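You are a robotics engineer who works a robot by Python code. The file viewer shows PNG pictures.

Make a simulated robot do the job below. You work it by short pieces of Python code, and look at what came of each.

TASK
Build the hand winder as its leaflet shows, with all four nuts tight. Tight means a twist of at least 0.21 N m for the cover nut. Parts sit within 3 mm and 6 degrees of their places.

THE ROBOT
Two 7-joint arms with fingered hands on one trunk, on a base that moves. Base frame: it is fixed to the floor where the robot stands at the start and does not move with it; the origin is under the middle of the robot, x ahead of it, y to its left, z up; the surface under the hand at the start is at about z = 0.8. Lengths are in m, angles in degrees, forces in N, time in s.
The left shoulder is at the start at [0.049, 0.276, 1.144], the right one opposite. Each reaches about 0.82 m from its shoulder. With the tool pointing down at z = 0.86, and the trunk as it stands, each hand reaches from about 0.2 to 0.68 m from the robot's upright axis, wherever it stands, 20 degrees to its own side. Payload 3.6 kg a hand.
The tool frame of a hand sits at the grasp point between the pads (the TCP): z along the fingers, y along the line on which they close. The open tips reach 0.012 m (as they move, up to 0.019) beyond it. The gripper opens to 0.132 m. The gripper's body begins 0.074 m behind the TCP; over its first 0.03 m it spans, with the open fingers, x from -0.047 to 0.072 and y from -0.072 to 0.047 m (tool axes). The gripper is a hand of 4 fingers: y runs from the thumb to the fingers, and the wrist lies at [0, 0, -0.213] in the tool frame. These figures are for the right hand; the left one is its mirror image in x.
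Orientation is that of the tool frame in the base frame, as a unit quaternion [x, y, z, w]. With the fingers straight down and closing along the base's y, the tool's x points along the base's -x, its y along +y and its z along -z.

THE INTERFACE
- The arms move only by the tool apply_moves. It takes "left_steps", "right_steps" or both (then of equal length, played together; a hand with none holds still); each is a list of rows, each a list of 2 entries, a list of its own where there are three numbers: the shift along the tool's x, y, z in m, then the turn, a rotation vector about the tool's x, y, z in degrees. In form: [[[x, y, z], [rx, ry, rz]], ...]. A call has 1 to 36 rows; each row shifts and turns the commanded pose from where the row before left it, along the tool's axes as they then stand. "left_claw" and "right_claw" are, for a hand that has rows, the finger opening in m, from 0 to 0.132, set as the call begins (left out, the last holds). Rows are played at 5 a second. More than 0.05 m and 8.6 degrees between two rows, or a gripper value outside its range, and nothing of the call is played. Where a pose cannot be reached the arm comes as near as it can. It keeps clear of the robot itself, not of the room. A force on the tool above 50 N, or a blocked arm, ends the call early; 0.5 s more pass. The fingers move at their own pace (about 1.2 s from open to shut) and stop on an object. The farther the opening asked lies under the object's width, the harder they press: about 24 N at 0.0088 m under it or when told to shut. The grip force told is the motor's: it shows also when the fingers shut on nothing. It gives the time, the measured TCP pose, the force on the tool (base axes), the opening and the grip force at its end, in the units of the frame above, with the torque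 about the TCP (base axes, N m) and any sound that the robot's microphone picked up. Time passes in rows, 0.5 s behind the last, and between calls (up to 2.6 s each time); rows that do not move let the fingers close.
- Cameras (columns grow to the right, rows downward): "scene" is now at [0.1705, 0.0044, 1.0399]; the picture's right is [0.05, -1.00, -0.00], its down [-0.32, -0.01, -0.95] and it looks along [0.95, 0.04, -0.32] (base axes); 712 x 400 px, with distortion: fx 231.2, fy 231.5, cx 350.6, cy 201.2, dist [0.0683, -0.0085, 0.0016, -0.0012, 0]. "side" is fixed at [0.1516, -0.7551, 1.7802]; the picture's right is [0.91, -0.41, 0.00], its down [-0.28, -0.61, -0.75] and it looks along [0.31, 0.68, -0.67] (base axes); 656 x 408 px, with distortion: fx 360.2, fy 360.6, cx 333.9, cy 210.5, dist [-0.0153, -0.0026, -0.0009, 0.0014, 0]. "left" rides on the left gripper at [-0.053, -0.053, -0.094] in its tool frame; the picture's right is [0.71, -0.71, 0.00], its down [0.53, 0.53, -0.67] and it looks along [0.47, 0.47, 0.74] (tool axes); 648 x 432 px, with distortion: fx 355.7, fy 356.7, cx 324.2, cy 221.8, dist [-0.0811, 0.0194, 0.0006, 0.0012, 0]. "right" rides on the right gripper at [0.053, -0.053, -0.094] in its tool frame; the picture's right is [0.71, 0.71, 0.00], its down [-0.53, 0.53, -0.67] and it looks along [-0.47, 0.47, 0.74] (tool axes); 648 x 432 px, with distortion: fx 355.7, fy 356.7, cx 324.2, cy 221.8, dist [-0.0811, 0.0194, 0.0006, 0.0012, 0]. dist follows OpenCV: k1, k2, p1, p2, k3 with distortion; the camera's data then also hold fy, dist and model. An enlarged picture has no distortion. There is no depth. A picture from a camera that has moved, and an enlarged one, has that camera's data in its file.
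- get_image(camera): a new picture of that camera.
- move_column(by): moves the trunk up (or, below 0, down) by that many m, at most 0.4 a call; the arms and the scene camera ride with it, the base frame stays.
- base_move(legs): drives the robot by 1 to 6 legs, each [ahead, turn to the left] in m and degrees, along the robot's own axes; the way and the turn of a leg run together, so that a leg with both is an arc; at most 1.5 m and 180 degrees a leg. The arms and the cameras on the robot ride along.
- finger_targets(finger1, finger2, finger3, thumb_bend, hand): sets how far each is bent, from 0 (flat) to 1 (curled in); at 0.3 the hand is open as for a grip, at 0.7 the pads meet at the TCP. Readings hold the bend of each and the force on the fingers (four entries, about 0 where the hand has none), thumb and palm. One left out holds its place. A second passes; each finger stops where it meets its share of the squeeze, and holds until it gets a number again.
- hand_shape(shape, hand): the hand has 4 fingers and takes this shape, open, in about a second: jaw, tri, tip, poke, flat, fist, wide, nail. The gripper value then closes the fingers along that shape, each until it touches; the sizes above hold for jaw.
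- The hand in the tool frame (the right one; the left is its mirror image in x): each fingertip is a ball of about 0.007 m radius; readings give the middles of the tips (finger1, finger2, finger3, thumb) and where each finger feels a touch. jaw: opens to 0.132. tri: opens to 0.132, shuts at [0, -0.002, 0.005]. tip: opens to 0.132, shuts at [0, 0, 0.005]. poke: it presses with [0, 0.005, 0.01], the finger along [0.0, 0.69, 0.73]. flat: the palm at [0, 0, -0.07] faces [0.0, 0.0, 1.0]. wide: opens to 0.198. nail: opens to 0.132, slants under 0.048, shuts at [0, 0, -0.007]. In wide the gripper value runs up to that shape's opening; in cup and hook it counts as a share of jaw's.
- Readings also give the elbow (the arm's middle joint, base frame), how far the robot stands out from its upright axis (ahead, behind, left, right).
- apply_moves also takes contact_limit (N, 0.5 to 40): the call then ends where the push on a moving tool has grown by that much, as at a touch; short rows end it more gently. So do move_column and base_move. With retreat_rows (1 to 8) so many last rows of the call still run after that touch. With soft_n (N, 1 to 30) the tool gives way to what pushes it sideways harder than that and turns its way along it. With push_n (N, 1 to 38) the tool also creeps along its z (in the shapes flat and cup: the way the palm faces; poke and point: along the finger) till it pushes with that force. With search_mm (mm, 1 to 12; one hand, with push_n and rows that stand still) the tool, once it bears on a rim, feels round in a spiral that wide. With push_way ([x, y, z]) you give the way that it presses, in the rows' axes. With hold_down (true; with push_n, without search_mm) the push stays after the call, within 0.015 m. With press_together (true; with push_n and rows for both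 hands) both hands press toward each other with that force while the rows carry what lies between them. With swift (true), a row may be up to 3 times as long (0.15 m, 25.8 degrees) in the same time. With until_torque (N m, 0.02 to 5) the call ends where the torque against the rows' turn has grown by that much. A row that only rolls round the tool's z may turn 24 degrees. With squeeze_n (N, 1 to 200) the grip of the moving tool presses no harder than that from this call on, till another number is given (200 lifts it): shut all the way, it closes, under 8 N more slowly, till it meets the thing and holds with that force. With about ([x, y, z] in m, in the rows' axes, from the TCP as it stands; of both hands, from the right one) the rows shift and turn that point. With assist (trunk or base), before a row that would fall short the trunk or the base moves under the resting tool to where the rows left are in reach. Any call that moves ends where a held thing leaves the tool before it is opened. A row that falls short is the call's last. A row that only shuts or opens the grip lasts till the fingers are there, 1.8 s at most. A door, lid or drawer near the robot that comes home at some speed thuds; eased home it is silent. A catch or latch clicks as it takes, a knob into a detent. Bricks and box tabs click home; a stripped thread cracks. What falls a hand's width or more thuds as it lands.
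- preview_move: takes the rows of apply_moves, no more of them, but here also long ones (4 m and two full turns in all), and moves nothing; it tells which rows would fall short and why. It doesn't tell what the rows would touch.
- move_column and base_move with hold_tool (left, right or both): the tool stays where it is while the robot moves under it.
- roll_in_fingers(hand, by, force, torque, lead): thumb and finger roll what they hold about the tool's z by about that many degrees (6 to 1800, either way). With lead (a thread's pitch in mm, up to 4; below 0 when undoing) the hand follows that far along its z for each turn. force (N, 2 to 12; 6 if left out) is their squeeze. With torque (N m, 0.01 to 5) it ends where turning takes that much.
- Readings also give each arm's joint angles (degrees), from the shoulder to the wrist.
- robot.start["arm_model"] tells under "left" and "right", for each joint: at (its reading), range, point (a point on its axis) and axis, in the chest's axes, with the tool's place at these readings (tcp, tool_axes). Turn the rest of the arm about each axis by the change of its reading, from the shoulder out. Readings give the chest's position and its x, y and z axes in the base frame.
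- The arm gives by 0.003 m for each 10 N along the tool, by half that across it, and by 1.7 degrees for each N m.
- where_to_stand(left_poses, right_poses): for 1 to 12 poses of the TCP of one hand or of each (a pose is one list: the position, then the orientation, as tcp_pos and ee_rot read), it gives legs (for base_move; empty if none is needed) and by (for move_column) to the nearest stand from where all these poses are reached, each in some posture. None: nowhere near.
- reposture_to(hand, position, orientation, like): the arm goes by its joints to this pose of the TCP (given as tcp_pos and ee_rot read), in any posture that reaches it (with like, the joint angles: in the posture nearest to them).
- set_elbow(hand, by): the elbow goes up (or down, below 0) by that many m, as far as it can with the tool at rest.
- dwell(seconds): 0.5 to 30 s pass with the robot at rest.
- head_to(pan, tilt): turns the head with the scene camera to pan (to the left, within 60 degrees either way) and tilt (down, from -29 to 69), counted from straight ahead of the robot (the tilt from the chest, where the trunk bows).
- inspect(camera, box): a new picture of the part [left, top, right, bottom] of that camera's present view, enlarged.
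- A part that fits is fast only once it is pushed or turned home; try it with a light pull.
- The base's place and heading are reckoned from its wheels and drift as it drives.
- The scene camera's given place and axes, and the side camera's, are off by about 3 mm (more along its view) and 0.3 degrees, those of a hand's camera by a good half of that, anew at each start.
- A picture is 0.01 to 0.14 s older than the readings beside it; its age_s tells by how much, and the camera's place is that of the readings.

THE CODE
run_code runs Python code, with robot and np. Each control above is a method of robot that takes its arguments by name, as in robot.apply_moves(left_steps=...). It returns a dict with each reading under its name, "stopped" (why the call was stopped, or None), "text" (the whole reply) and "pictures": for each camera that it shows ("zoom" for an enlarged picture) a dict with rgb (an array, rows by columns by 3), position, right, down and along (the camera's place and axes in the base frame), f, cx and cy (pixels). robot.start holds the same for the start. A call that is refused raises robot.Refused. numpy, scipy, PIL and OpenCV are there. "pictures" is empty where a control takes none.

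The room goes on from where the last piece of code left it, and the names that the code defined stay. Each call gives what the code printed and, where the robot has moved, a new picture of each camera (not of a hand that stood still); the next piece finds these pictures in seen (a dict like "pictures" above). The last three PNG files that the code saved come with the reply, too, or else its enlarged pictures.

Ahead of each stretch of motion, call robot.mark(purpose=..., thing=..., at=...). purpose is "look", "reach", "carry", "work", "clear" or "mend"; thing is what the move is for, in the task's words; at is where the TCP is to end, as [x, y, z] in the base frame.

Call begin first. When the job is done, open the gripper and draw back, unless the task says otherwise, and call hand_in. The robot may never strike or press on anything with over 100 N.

Request:
begin()

```text
The code runs in /workdir/runs/start0.
clock: 0.0
left_tcp_pos: [0.4487, 0.1587, 1.1148]
left_ee_rot: [0.0, 1.0, 0.0, -0.001]
left_ft_force: [-0.2, -0.5, 1.8]
left_moment: [-0.01, 0.04, 0.01]
left_width: 0.1319
left_finger_force: 0.0
left_shape: jaw
left_bend: [0.3, 0.3, 0.3, 0.3]
left_finger forces: [0.0, 0.0, 0.0, 0.1, 0.0, 0.0]
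left_fingertips: [[-0.0729, 0.0008, 0.0042], [0.0005, 0.0727, 0.0041], [0.0729, -0.0002, 0.0057], [0.0003, -0.0729, 0.0052]]
left_joint angles: [96.8, 49.2, -56.0, 93.2, -75.2, 110.2, -20.9]
left_elbow: [0.3267, 0.4008, 1.2268]
right_tcp_pos: [0.5035, -0.2761, 1.0687]
right_ee_rot: [0.0, 1.0, 0.0, -0.001]
right_ft_force: [-0.5, 0.4, 0.5]
right_moment: [0.03, 0.0, 0.01]
right_width: 0.132
right_finger_force: 0.0
right_shape: jaw
right_bend: [0.3, 0.3, 0.3, 0.3]
right_finger forces: [0.1, 0.0, 0.0, 0.1, 0.0, 0.1]
right_fingertips: [[0.0722, 0.0003, 0.0056], [0.0005, 0.0713, 0.0053], [-0.0724, 0.0005, 0.0052], [-0.0007, -0.0727, 0.0053]]
right_joint angles: [81.5, 56.0, -46.1, 87.1, -88.4, 114.0, 138.7]
right_elbow: [0.3053, -0.454, 1.1655]
trunk travel left (down, up): [-0.4, 0.276]
robot x, y, heading: [-0.0014, 0.001, 0.3]
stands out: [0.583, 0.25, 0.47, 0.53]
chest position: [0.0091, -0.0007, 1.123]
chest axes: [[0.9992, 0.0, -0.039], [0.0, 1.0, 0.0], [0.039, 0.0, 0.9992]]
head pan, tilt: [2.7, 18.5]
at 0 s; pictures: scene, right, left, side
```

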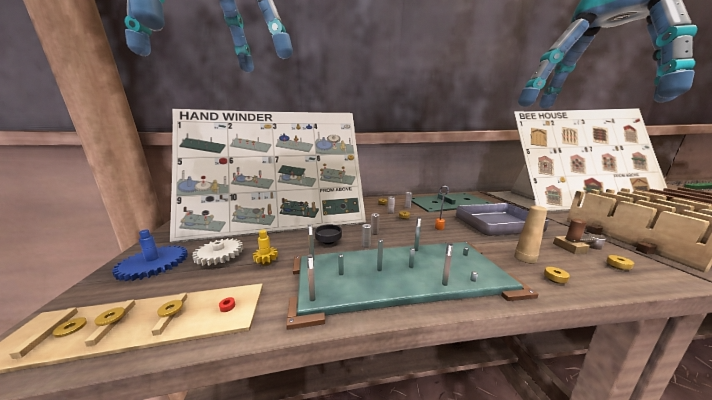

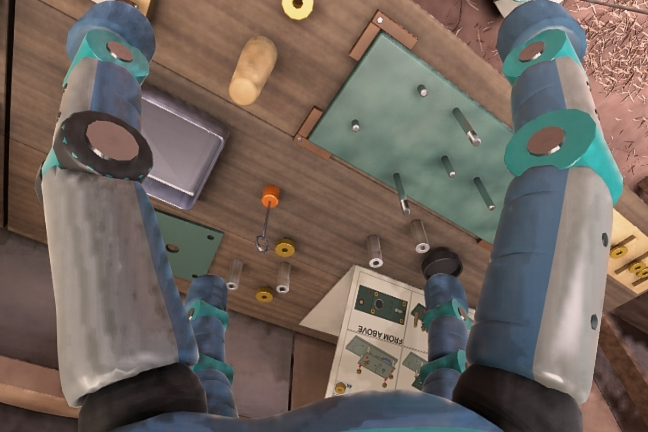

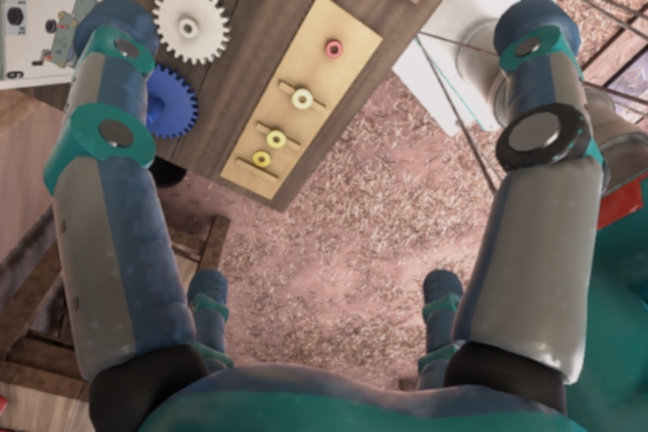

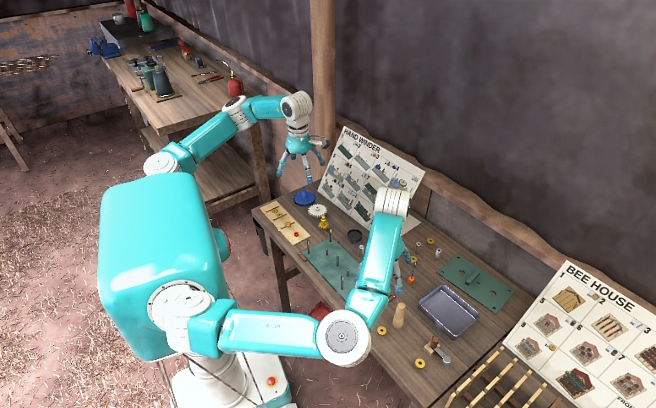

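```python
from PIL import Image
import os
def save(p,name):
    Image.fromarray(p['rgb'] if isinstance(p,dict) else p).save(name)
r=robot.inspect(camera='scene',box=[165,100,375,245])
print(r['text'])
p=r['pictures']['zoom']; print(p['rgb'].shape, {k:v for k,v in p.items() if k!='rgb'})
print(robot.start.keys()); print(robot.start['arm_model'])
```

```text
2.77 times; it has an f, cx and cy of its own
(398, 712, 3) {'position': array([0.1705, 0.0044, 1.0399]), 'right': array([ 4.710e-02, -9.989e-01, -1.000e-04]), 'down': array([-0.3187, -0.015 , -0.9477]), 'along': array([ 0.9467,  0.0446, -0.3191]), 'f': 640.4, 'cx': 569.1, 'cy': 276.9, 'age_s': 0.024}
dict_keys(['stopped', 'text', 'clock', 'left_tcp_pos', 'left_ee_rot', 'left_ft_force', 'left_moment', 'left_width', 'left_finger_force', 'left_shape', 'left_bend', 'left_finger forces', 'left_fingertips', 'left_joint angles', 'left_elbow', 'right_tcp_pos', 'right_ee_rot', 'right_ft_force', 'right_moment', 'right_width', 'right_finger_force', 'right_shape', 'right_bend', 'right_finger forces', 'right_fingertips', 'right_joint angles', 'right_elbow', 'trunk travel left (down, up)', 'robot x, y, heading', 'stands out', 'chest position', 'chest axes', 'head pan, tilt', 'pictures', 'arm_model'])
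{'left': {'at': [96.84, 49.15, -56.02, 93.18, -75.16, 110.19, -20.93], 'range': [[-66.0, 170.0], [-23.0, 147.0], [-147.0, 147.0], [2.0, 144.0], [-164.0, 164.0], [-115.0, 115.0], [-172.0, 172.0]], 'point': [[0.0188, 0.2146, 0.0015], [0.0387, 0.276, 0.023], [0.1175, 0.3205, 0.0467], [0.3122, 0.3996, 0.1131], [0.367, 0.3313, 0.154], [0.4299, 0.1596, 0.2241], [0.4321, 0.1596, 0.1692]], 'axis': [[0.0003, -0.9553, -0.2955], [-0.1201, -0.2934, 0.9484], [-0.8421, -0.4759, -0.2539], [0.3935, -0.2201, -0.8926], [-0.3216, 0.8766, -0.3579], [0.9333, 0.3572, 0.0365], [-0.039, 0.0, 0.9992]], 'slides': [False, False, False, False, False, False, False], 'tcp': [0.4382, 0.1596, 0.0114], 'tool_axes': [[-0.9992, -0.0001, -0.039], [-0.0001, 1.0, 0.0], [0.039, 0.0, -0.9992]]}, 'right': {'at': [81.55, 56.05, -46.09, 87.11, -88.36, 114.0, 138.69], 'range': [[-66.0, 170.0], [-23.0, 147.0], [-147.0, 147.0], [2.0, 144.0], [-164.0, 164.0], [-115.0, 115.0], [-172.0, 172.0]], 'point': [[0.0188, -0.2146, 0.0015], [0.0387, -0.2775, 0.0179], [0.1107, -0.3368, 0.0251], [0.2949, -0.4541, 0.0543], [0.3706, -0.4104, 0.0955], [0.4856, -0.276, 0.1797], [0.4877, -0.276, 0.1248]], 'axis': [[-0.0003, -0.9553, 0.2955], [-0.1461, -0.2923, -0.9451], [0.7701, -0.6332, 0.0768], [-0.3254, -0.2864, 0.9012], [0.5868, 0.6862, 0.4299], [-0.7505, 0.6603, -0.0294], [0.0391, -0.0001, -0.9992]], 'slides': [False, False, False, False, False, False, False], 'tcp': [0.4939, -0.276, -0.033], 'tool_axes': [[-0.9992, 0.0001, -0.0391], [0.0001, 1.0, -0.0001], [0.0391, -0.0001, -0.9992]]}}
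at 0 s; pictures: 002_zoom.png
```

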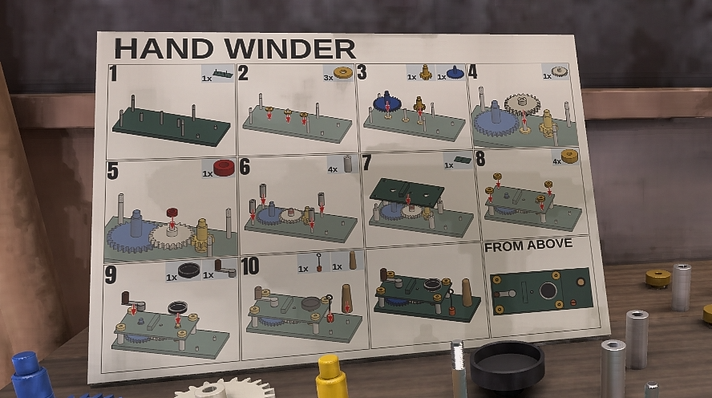

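```python
def zoom(cam,box,name=None):
    r=robot.inspect(camera=cam,box=list(box)); p=r['pictures']['zoom']
    if name: save(p,name)
    return p
a=zoom('scene',[172,118,276,178],'a.png')
b=zoom('scene',[260,118,364,178],'b.png')
c=zoom('scene',[168,170,282,235],'c.png')
print(a['rgb'].shape,a['f'])
```

```text
(398, 712, 3) 1546.0
at 0 s; pictures: a.png, b.png, c.png
```

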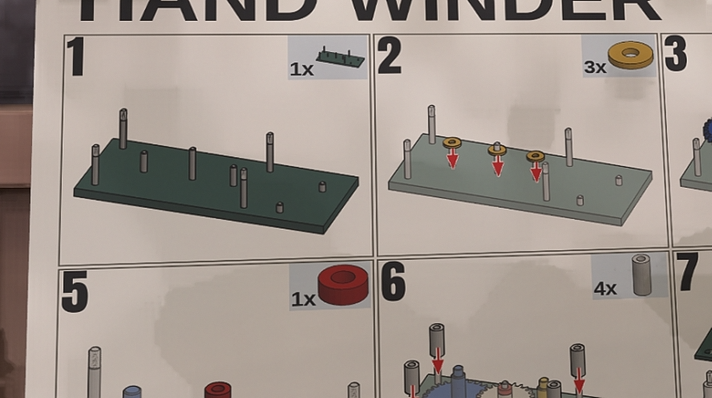

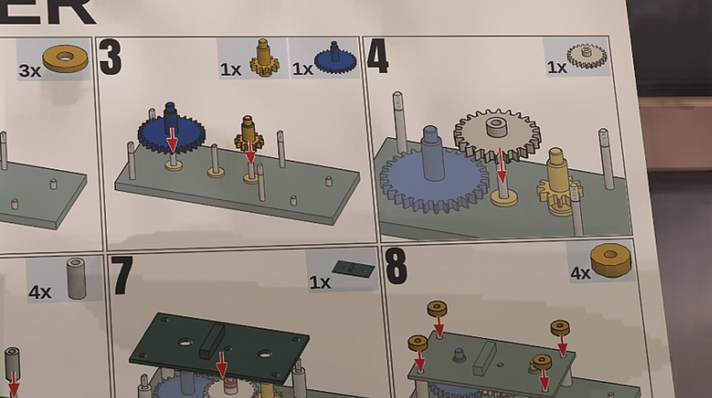

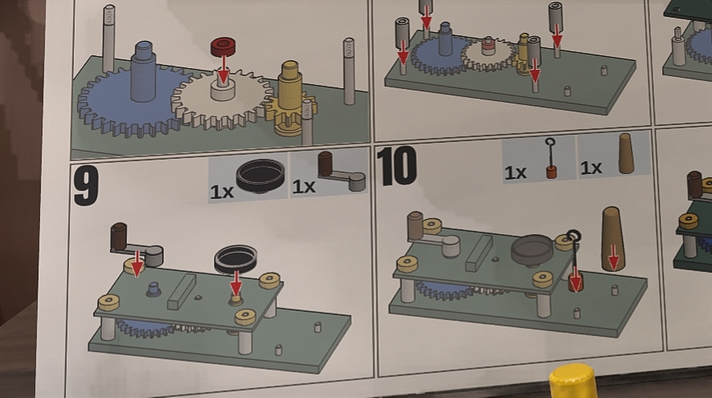

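```python
a=zoom('scene',[260,170,368,232],'a.png')
b=zoom('scene',[172,148,276,208],'b.png')
c=zoom('scene',[260,145,364,205],'c.png')
```

```text
at 0 s; pictures: a.png, b.png, c.png
```

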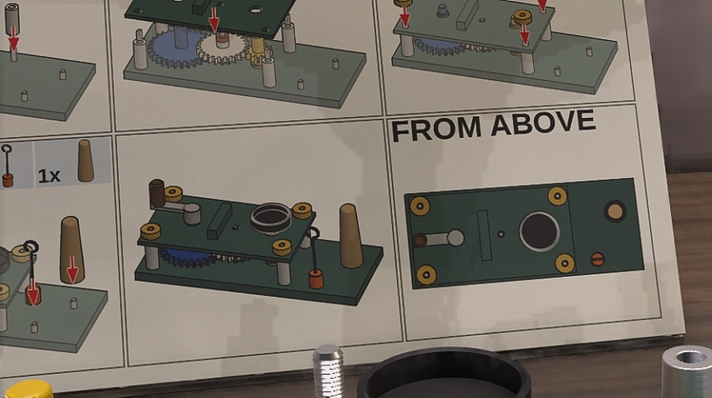

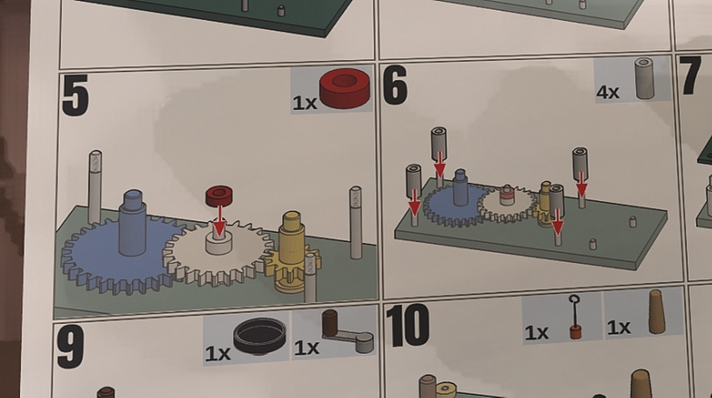

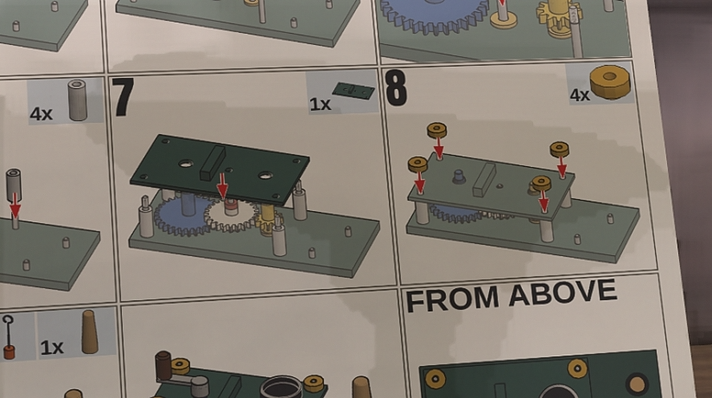

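```python
a=zoom('scene',[0,215,290,375],'a.png')
b=zoom('scene',[280,190,550,340],'b.png')
c=zoom('scene',[440,175,680,310],'c.png')
```

```text
at 0 s; pictures: a.png, b.png, c.png
```

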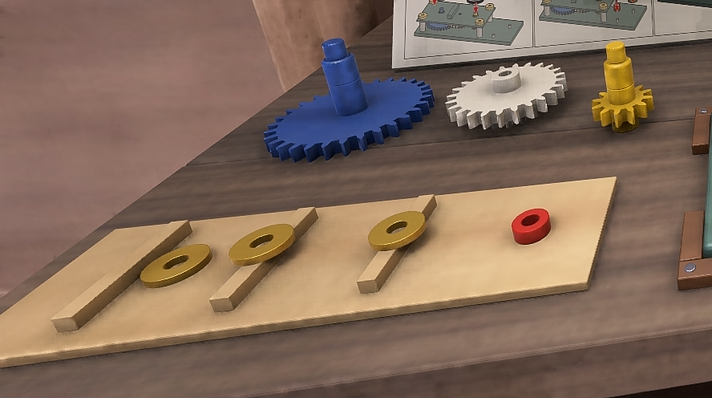

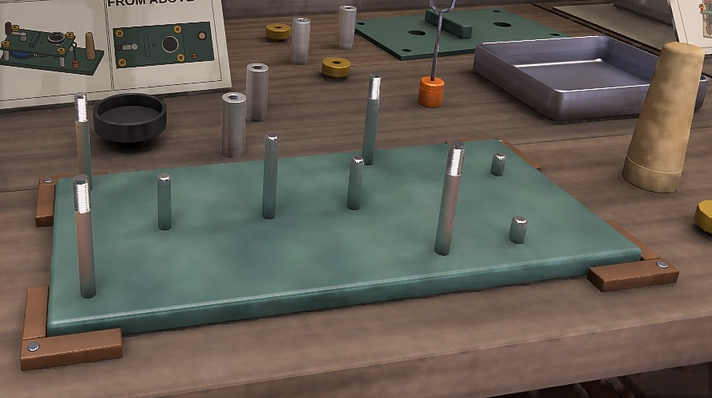

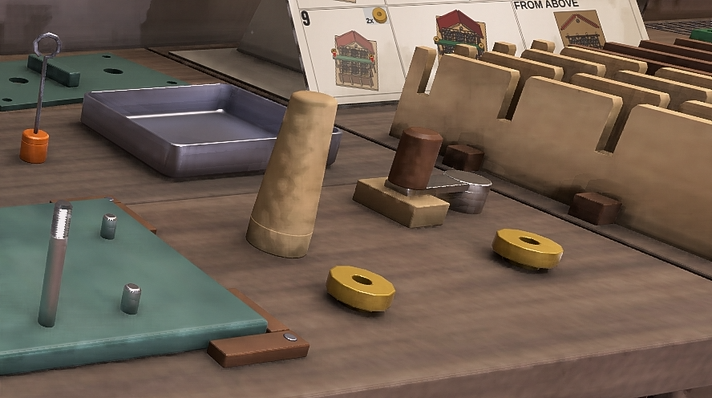

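```python
a=zoom('side',[245,170,395,270],'a.png')
b=zoom('side',[290,215,450,315],'b.png')
c=zoom('side',[360,240,540,385],'c.png')
```

```text
at 0 s; pictures: a.png, b.png, c.png
```

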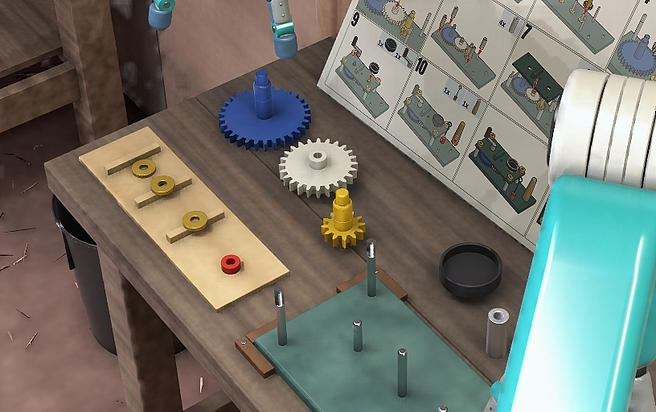

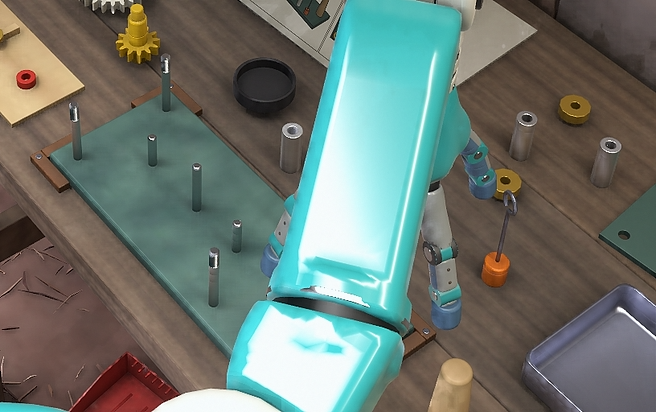

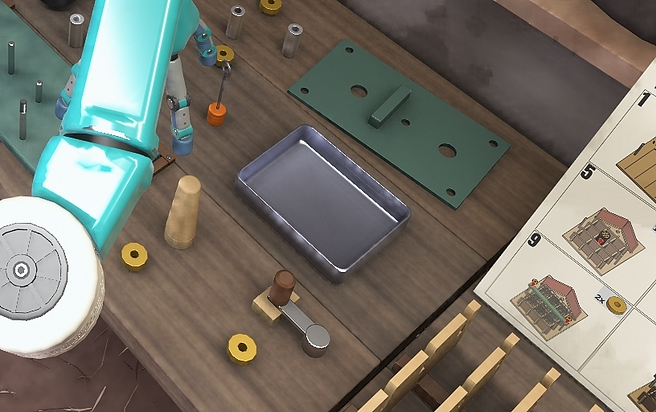

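```python
import cv2, numpy as np
from scipy.spatial.transform import Rotation as Rot
from PIL import ImageDraw
np.set_printoptions(precision=4,suppress=True,linewidth=160)
DIST={'scene':(231.2,231.5,350.6,201.2,[0.0683,-0.0085,0.0016,-0.0012,0]),'side':(360.2,360.6,333.9,210.5,[-0.0153,-0.0026,-0.0009,0.0014,0]),
'left':(355.7,356.7,324.2,221.8,[-0.0811,0.0194,0.0006,0.0012,0]),'right':(355.7,356.7,324.2,221.8,[-0.0811,0.0194,0.0006,0.0012,0])}
SIZE={'scene':(712,400),'side':(656,408),'left':(648,432),'right':(648,432)}
def camR(p): return np.array([p['right'],p['down'],p['along']],float)
def proj(p,X):
    X=np.atleast_2d(np.array(X,float)); c=(X-p['position'])@camR(p).T
    x=c[:,0]/c[:,2]; y=c[:,1]/c[:,2]
    if 'dist' in p and p['dist'] is not None:
        k1,k2,p1,p2,k3=p['dist']; r2=x*x+y*y; f=1+k1*r2+k2*r2*r2
        x,y=x*f+2*p1*x*y+p2*(r2+2*x*x), y*f+p1*(r2+2*y*y)+2*p2*x*y
    o=np.stack([x*p['f']+p['cx'],y*p.get('fy',p['f'])+p['cy']],1)
    return o[0] if len(o)==1 else o
def ray(p,uv):
    if 'dist' in p and p['dist'] is not None:
        K=np.array([[p['f'],0,p['cx']],[0,p.get('fy',p['f']),p['cy']],[0,0,1]])
        x,y=cv2.undistortPoints(np.array([[uv]],float),K,np.array(p['dist'],float)).ravel()
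    else: x=(uv[0]-p['cx'])/p['f']; y=(uv[1]-p['cy'])/p['f']
    d=np.array([x,y,1])@camR(p); return np.array(p['position'],float),d/np.linalg.norm(d)
def onz(p,uv,z):
    o,d=ray(p,uv); return o+d*(z-o[2])/d[2]
def tri(obs):
    A=np.zeros((3,3));b=np.zeros(3);rs=[ray(p,uv) for p,uv in obs]
    for o,d in rs:
        M=np.eye(3)-np.outer(d,d);A+=M;b+=M@o
    X=np.linalg.solve(A,b)
    return X,[round(1000*np.linalg.norm(np.cross(X-o,d)),1) for o,d in rs]
def full(cam): return robot.get_image(camera=cam)['pictures'][cam]
def zat(cam,X,mag=6,base=None):
    p=base or full(cam); u,v=proj(p,X); W,H=SIZE[cam]; w,h=W/mag,H/mag
    l=min(max(u-w/2,0),W-w); t=min(max(v-h/2,0),H-h)
    return zoom(cam,[int(round(l)),int(round(t)),int(round(l+w)),int(round(t+h))])
def grid(p,name,step=50,pts=None,scale=1.5):
    im=Image.fromarray(p['rgb']); W,H=im.size
    im=im.resize((int(W*scale),int(H*scale)),Image.BICUBIC); d=ImageDraw.Draw(im)
    for x in range(0,W,step):
        d.line([((x+.5)*scale,0),((x+.5)*scale,8)],fill=(255,255,0)); d.text(((x+.5)*scale+2,8),str(x),fill=(255,255,0))
        for y in range(step,H,step):
            X,Y=(x+.5)*scale,(y+.5)*scale; d.line([(X-2,Y),(X+2,Y)],fill=(255,255,0));d.line([(X,Y-2),(X,Y+2)],fill=(255,255,0))
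    for y in range(step,H,step): d.text((8,(y+.5)*scale-5),str(y),fill=(255,255,0))
    if pts is not None:
        for u,v in np.atleast_2d(proj(p,pts)):
            X,Y=(u+.5)*scale,(v+.5)*scale; d.ellipse([X-1.2,Y-1.2,X+1.2,Y+1.2],fill=(255,0,255))
    im.save(name)
S0={c:full(c) for c in SIZE}
print({k:v for k,v in S0['right'].items() if k!='rgb'})
Z={}
Z['sc_pl1']=zoom('scene',[285,220,405,320]); Z['sc_pl2']=zoom('scene',[395,215,540,305])
Z['sd_pl']=zoom('side',[295,220,385,305])
for k,n in [('sc_pl1','a'),('sc_pl2','b'),('sd_pl','c')]: grid(Z[k],n+'.png')
```

```text
{'position': array([ 0.4468, -0.3299,  1.163 ]), 'right': array([-0.708 ,  0.7062,  0.0002]), 'down': array([0.525 , 0.5262, 0.6689]), 'along': array([ 0.4723,  0.4737, -0.7433]), 'f': 355.7, 'cx': 324.2, 'cy': 221.8, 'fy': 356.7, 'dist': array([-0.0811,  0.0194,  0.0006,  0.0012,  0.    ]), 'model': 'radial', 'age_s': 0.017}
at 0 s; pictures: a.png, b.png, c.png
```

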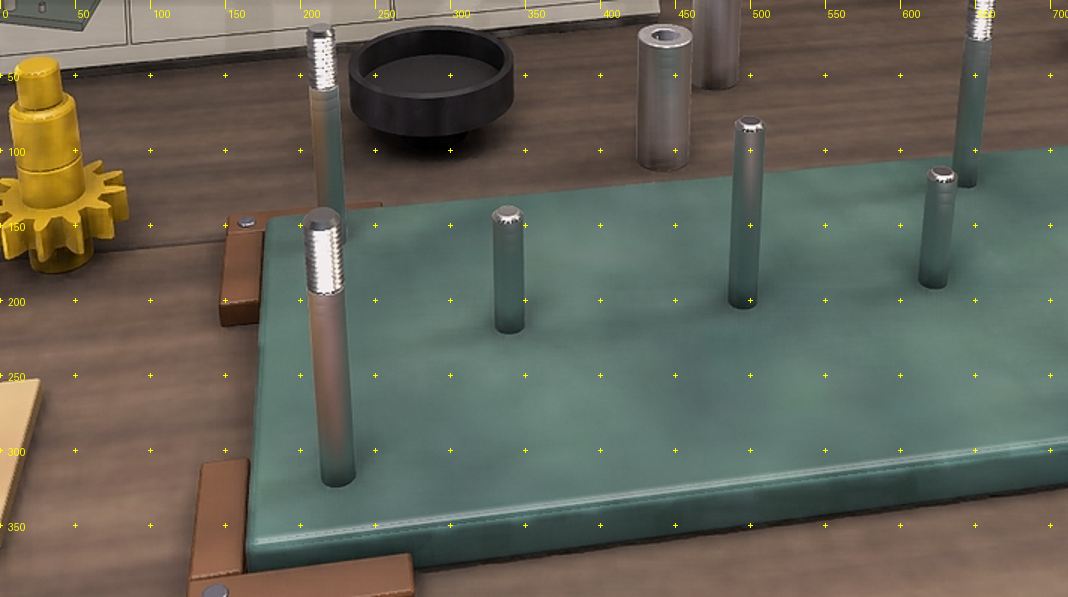

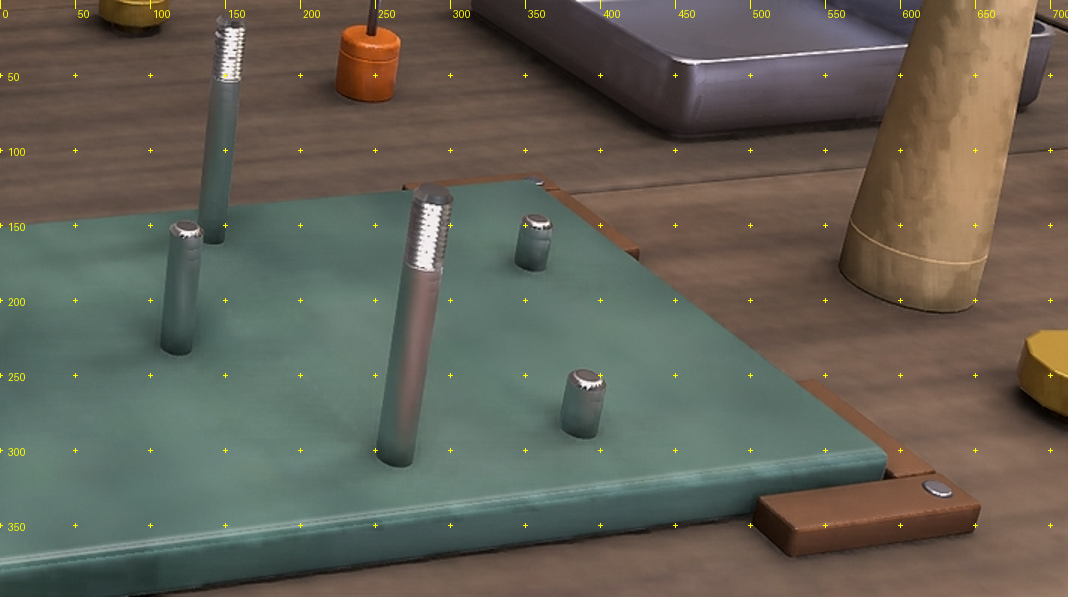

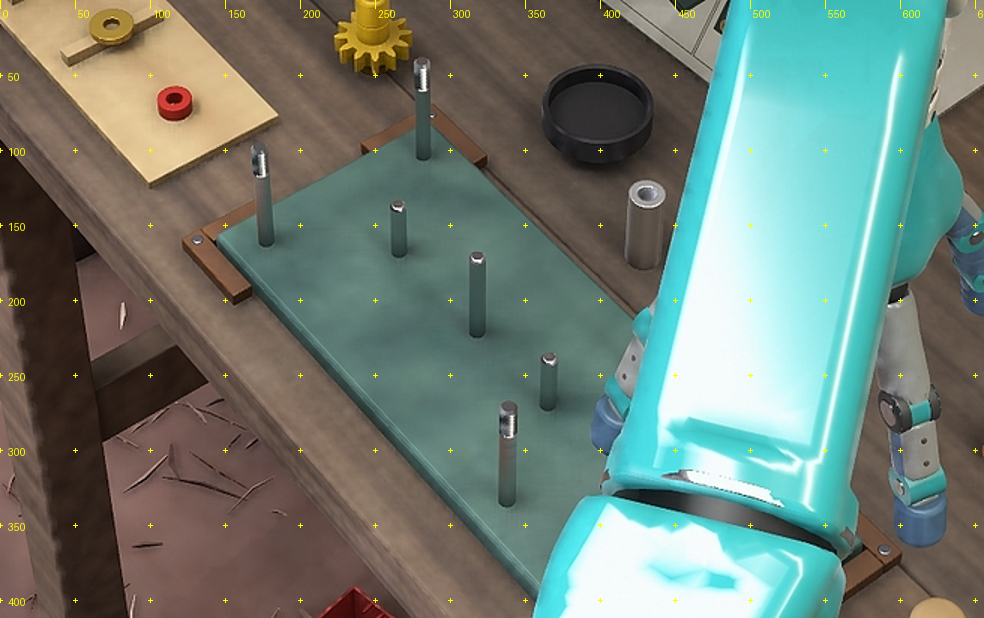

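```python
def D(u,v,s=1.5): return ((u+.5)/s-.5,(v+.5)/s-.5)
Z['r_pl1']=zoom('right',[290,10,470,150]); Z['r_pl2']=zoom('right',[370,90,520,260])
Z['r_p3']=zoom('right',[200,170,330,320])
for k,n in [('r_pl1','a'),('r_pl2','b'),('r_p3','c')]: grid(Z[k],n+'.png')
```

```text
at 0 s; pictures: a.png, b.png, c.png
```

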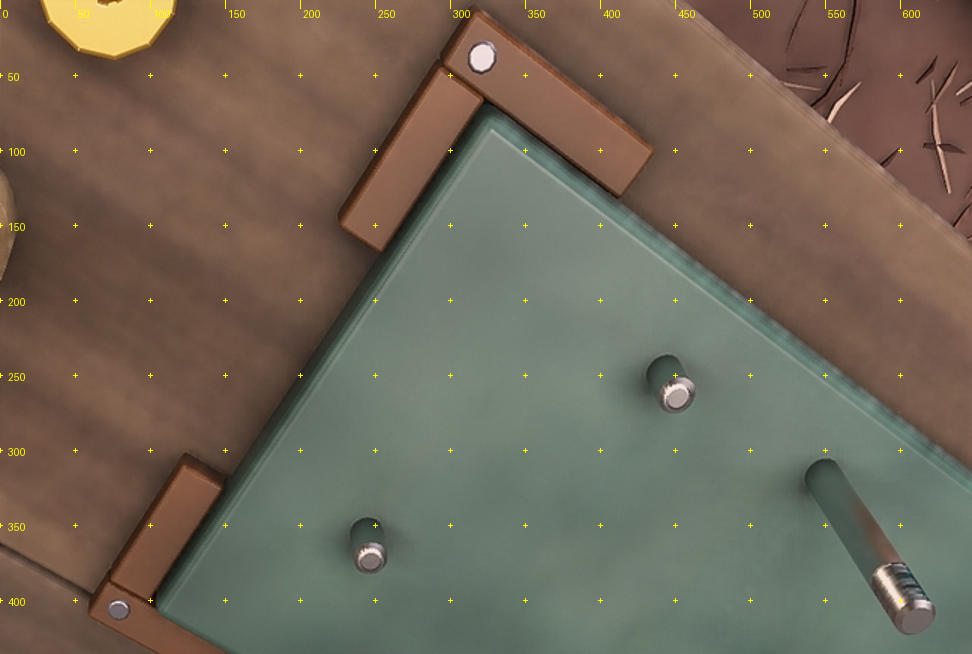

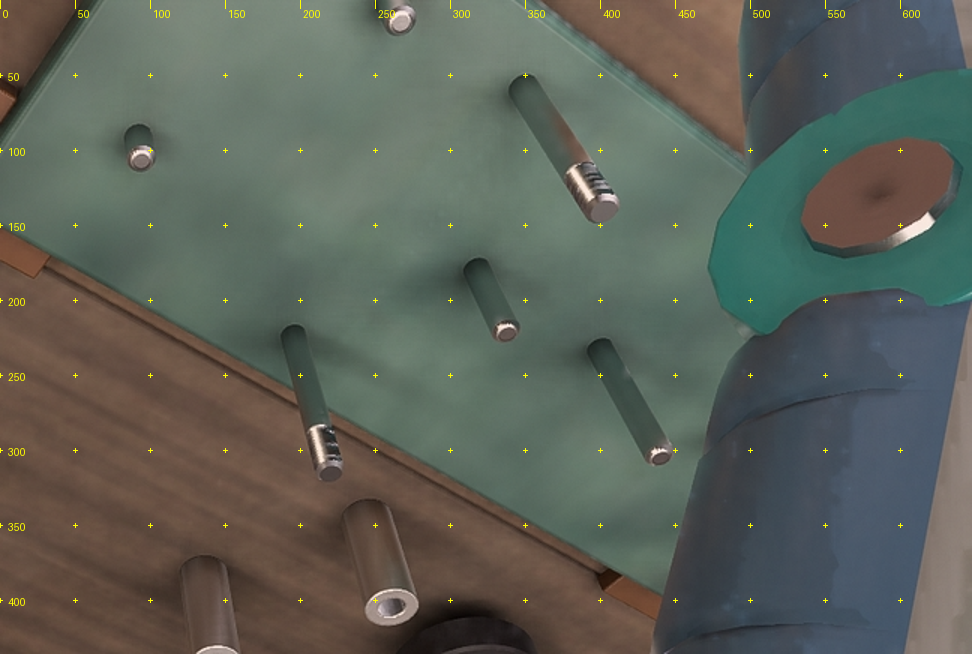

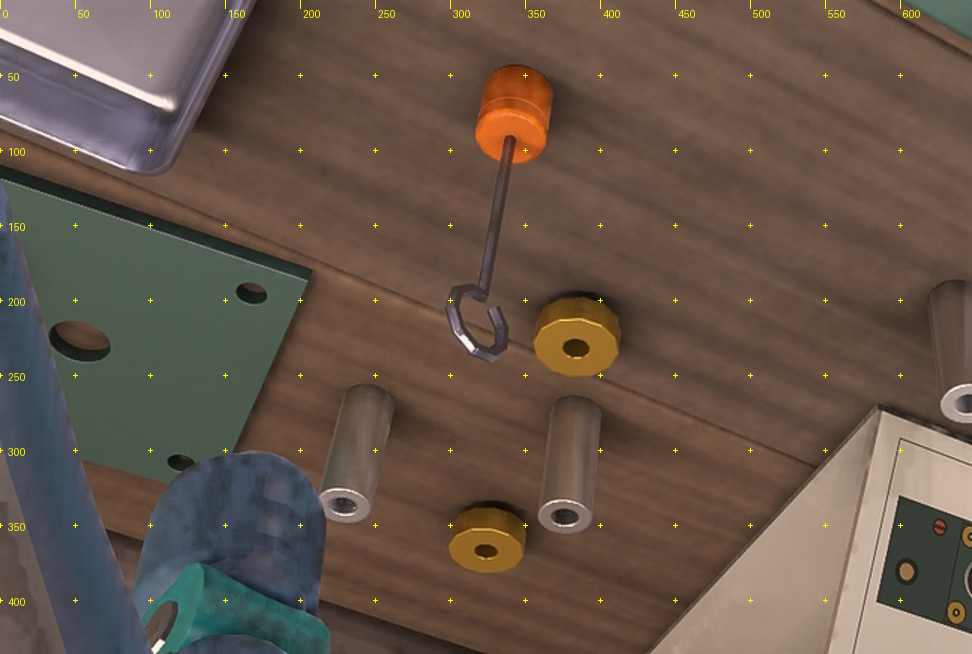

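```python
obs={'PNL':[('sc_pl1',322,219),('sd_pl',259,148)],'PFL':[('sc_pl1',320,31),('sd_pl',422,62)],'A1':[('sc_pl1',508,213),('sd_pl',398,205)],
'A2':[('sc_pl1',750,122),('sd_pl',477,256),('r_pl2',660,457)],'A3':[('sc_pl1',942,173),('sd_pl',549,357),('r_pl2',506,333)],
'PNR':[('sc_pl2',433,193),('sd_pl',508,408),('r_pl2',603,209)],'PFR':[('sc_pl2',231,20),('r_pl2',330,473)],'K1':[('sc_pl2',587,376),('r_pl1',677,397)],'K2':[('sc_pl2',536,220),('r_pl1',370,560)]}
def T(o): return tri([(Z[k],D(u,v)) for k,u,v in o])
for n,o in obs.items():
    print(n,T(o), T([x for x in o if not x[0].startswith('sd')]) if len(o)==3 else '')
```

```text
PNL (array([0.427 , 0.0667, 0.8765]), [np.float64(2.6), np.float64(2.6)]) 
PFL (array([0.521 , 0.0873, 0.8769]), [np.float64(2.5), np.float64(2.5)]) 
A1 (array([0.4843, 0.033 , 0.8438]), [np.float64(2.4), np.float64(2.4)]) 
A2 (array([ 0.4929, -0.0289,  0.8678]), [np.float64(2.3), np.float64(4.9), np.float64(3.8)]) (array([ 0.49  , -0.027 ,  0.8697]), [np.float64(0.8), np.float64(0.8)])
A3 (array([ 0.5051, -0.0812,  0.8471]), [np.float64(2.2), np.float64(4.6), np.float64(3.8)]) (array([ 0.5023, -0.0793,  0.8492]), [np.float64(1.1), np.float64(1.1)])
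PNR (array([ 0.4645, -0.122 ,  0.8797]), [np.float64(2.8), np.float64(4.8), np.float64(4.1)]) (array([ 0.4618, -0.1194,  0.8815]), [np.float64(1.6), np.float64(1.6)])
PFR (array([ 0.556 , -0.0988,  0.8814]), [np.float64(0.6), np.float64(0.6)]) 
K1 (array([ 0.4747, -0.1653,  0.8292]), [np.float64(2.0), np.float64(2.0)]) 
K2 (array([ 0.5467, -0.1833,  0.8283]), [np.float64(1.6), np.float64(1.6)])
at 0 s; pictures: none, as the robot has not moved
```

```python
Z['sc_w']=zoom('scene',[20,290,140,357]); Z['sc_w2']=zoom('scene',[135,275,255,342])
Z['sd_w']=zoom('side',[250,185,330,250])
for k,n in [('sc_w','a'),('sc_w2','b'),('sd_w','c')]: grid(Z[k],n+'.png')
```

```text
at 0 s; pictures: a.png, b.png, c.png
```

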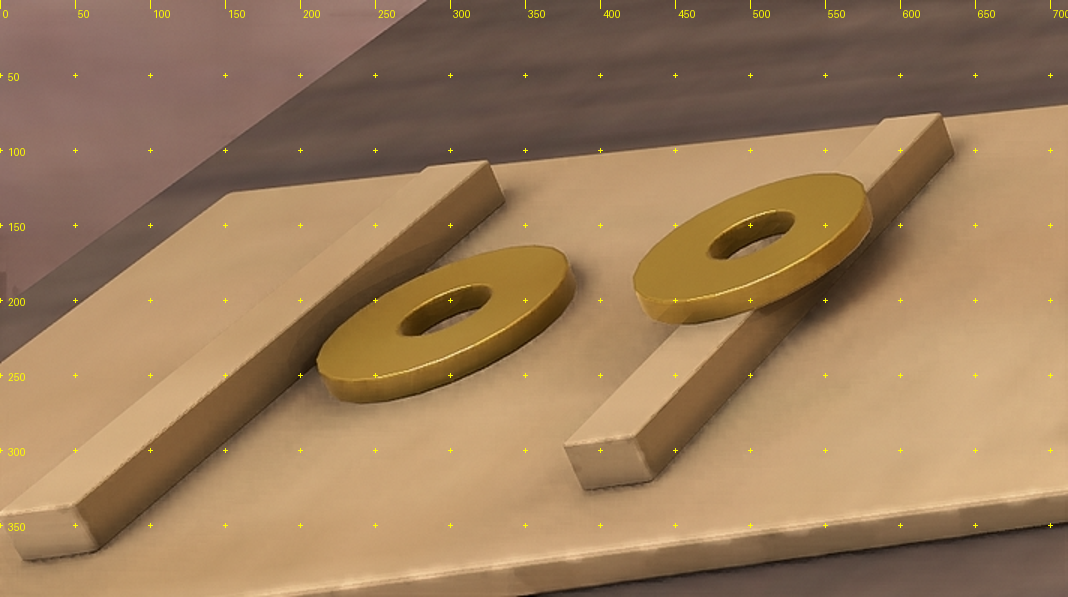

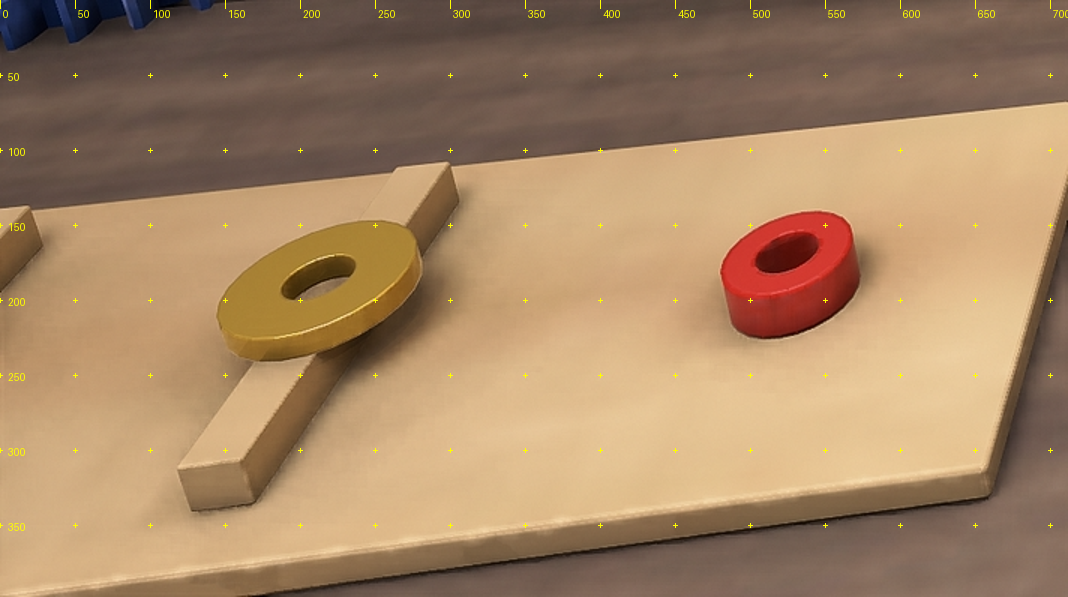

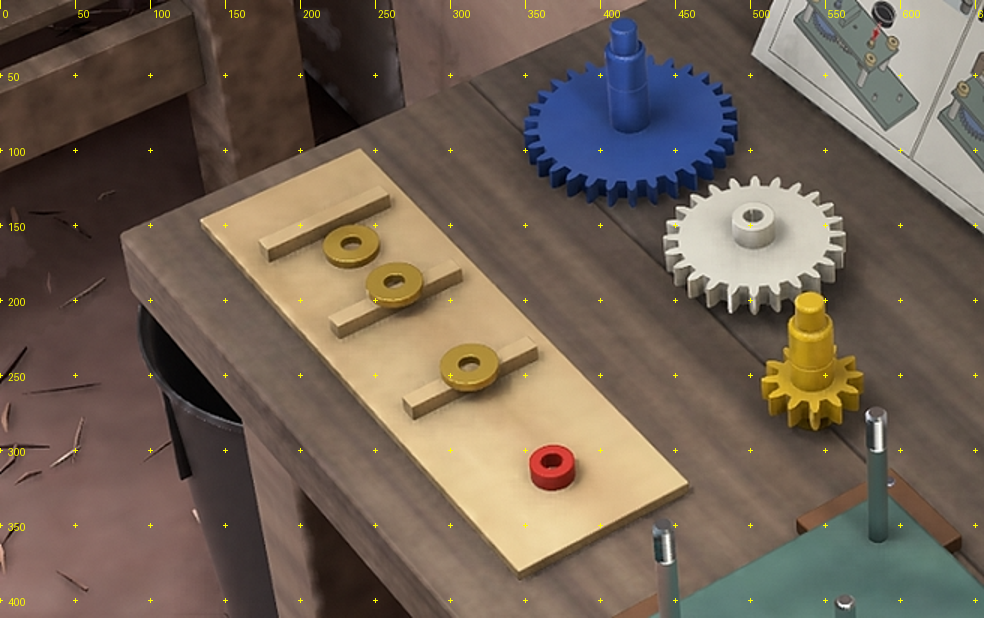

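```python
Z['sc_g1']=zoom('scene',[100,220,220,287]); Z['sc_g2']=zoom('scene',[185,215,305,282])
Z['l_w']=zoom('left',[220,20,390,190])
for k,n in [('sc_g1','a'),('sc_g2','b'),('l_w','c')]: grid(Z[k],n+'.png')
```

```text
at 0 s; pictures: a.png, b.png, c.png
```

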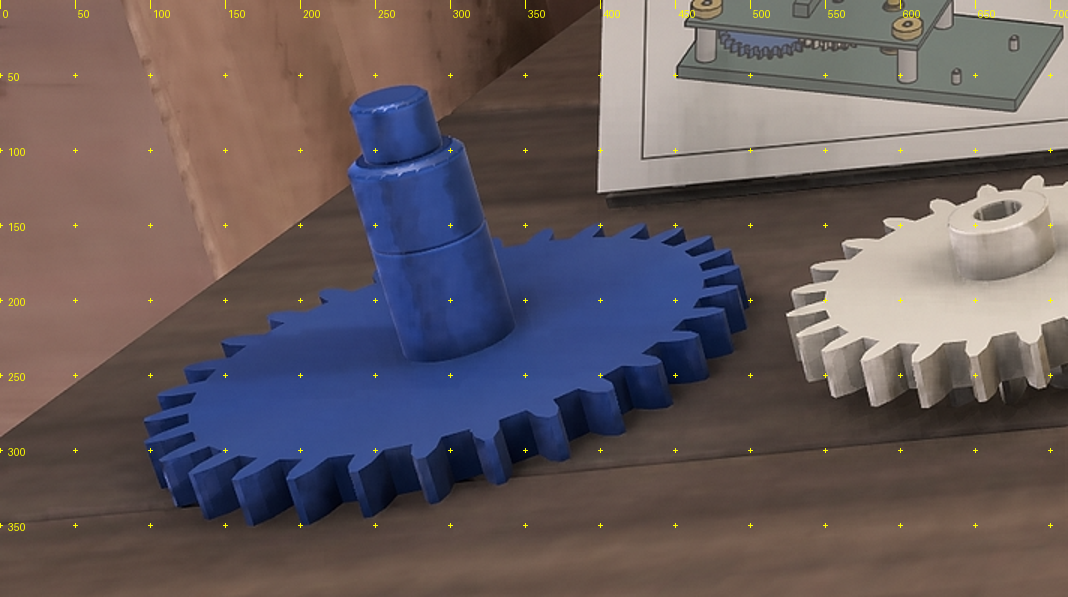

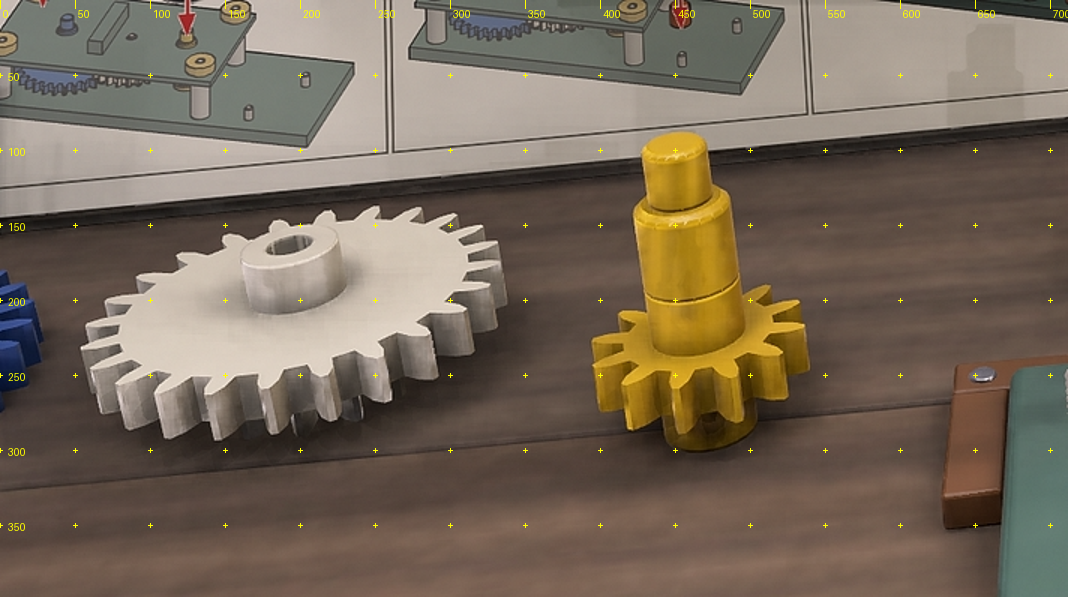

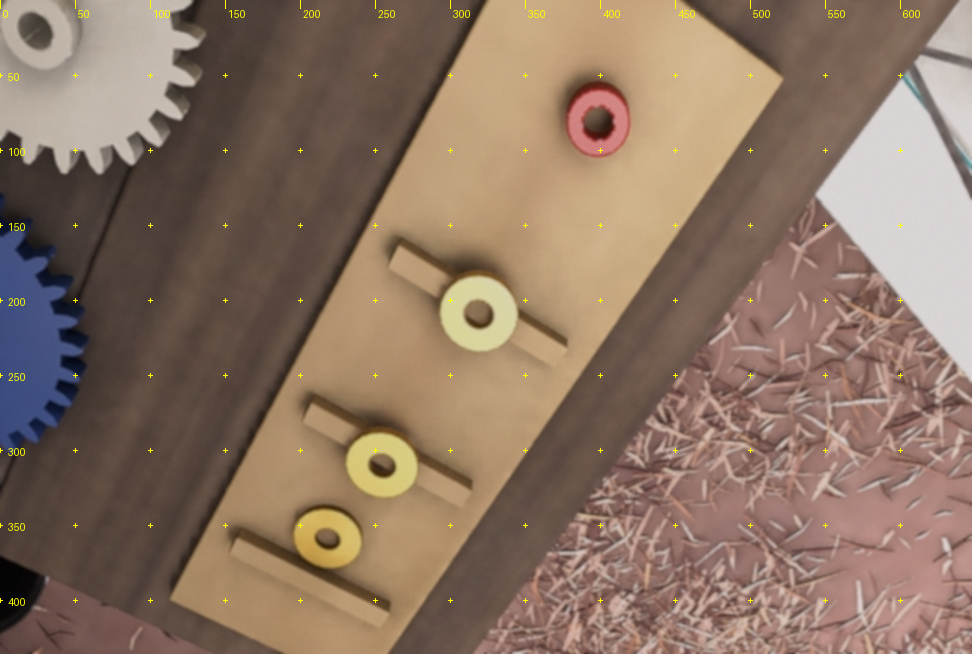

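```python
Z['sc_b']=zoom('scene',[350,180,470,247]); Z['sc_c']=zoom('scene',[405,172,525,239])
Z['sd_b']=zoom('side',[395,225,520,320])
for k,n in [('sc_b','a'),('sc_c','b'),('sd_b','c')]: grid(Z[k],n+'.png')
```

```text
at 0 s; pictures: a.png, b.png, c.png
```

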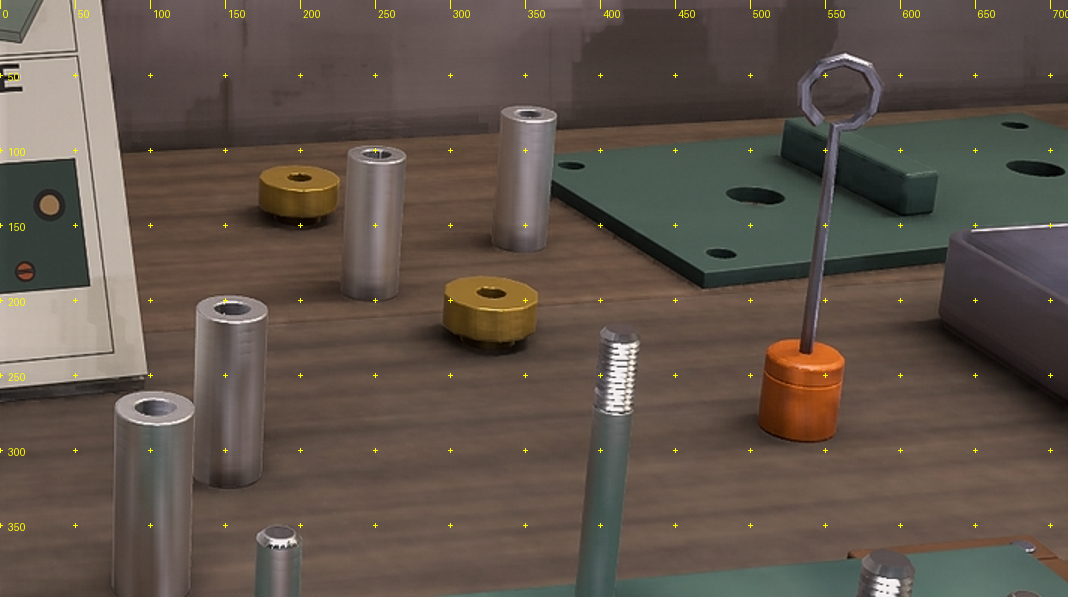

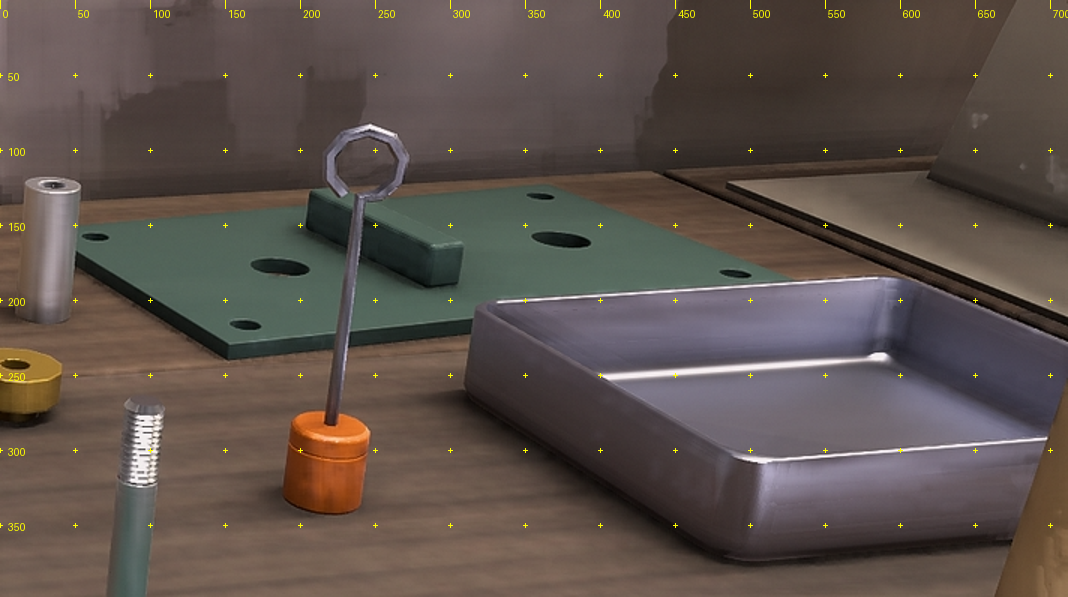

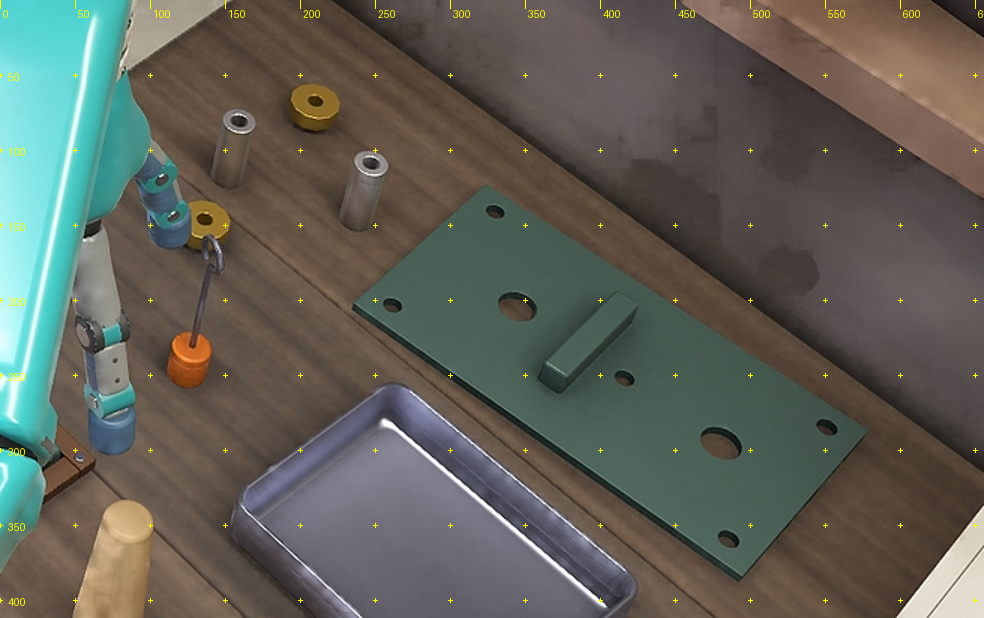

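```python
Z['sc_n']=zoom('scene',[505,200,655,295]); Z['sd_n']=zoom('side',[365,295,465,378])
Z['r_n']=zoom('right',[170,0,340,120])
for k,n in [('sc_n','a'),('sd_n','b'),('r_n','c')]: grid(Z[k],n+'.png')
```

```text
at 0 s; pictures: a.png, b.png, c.png
```

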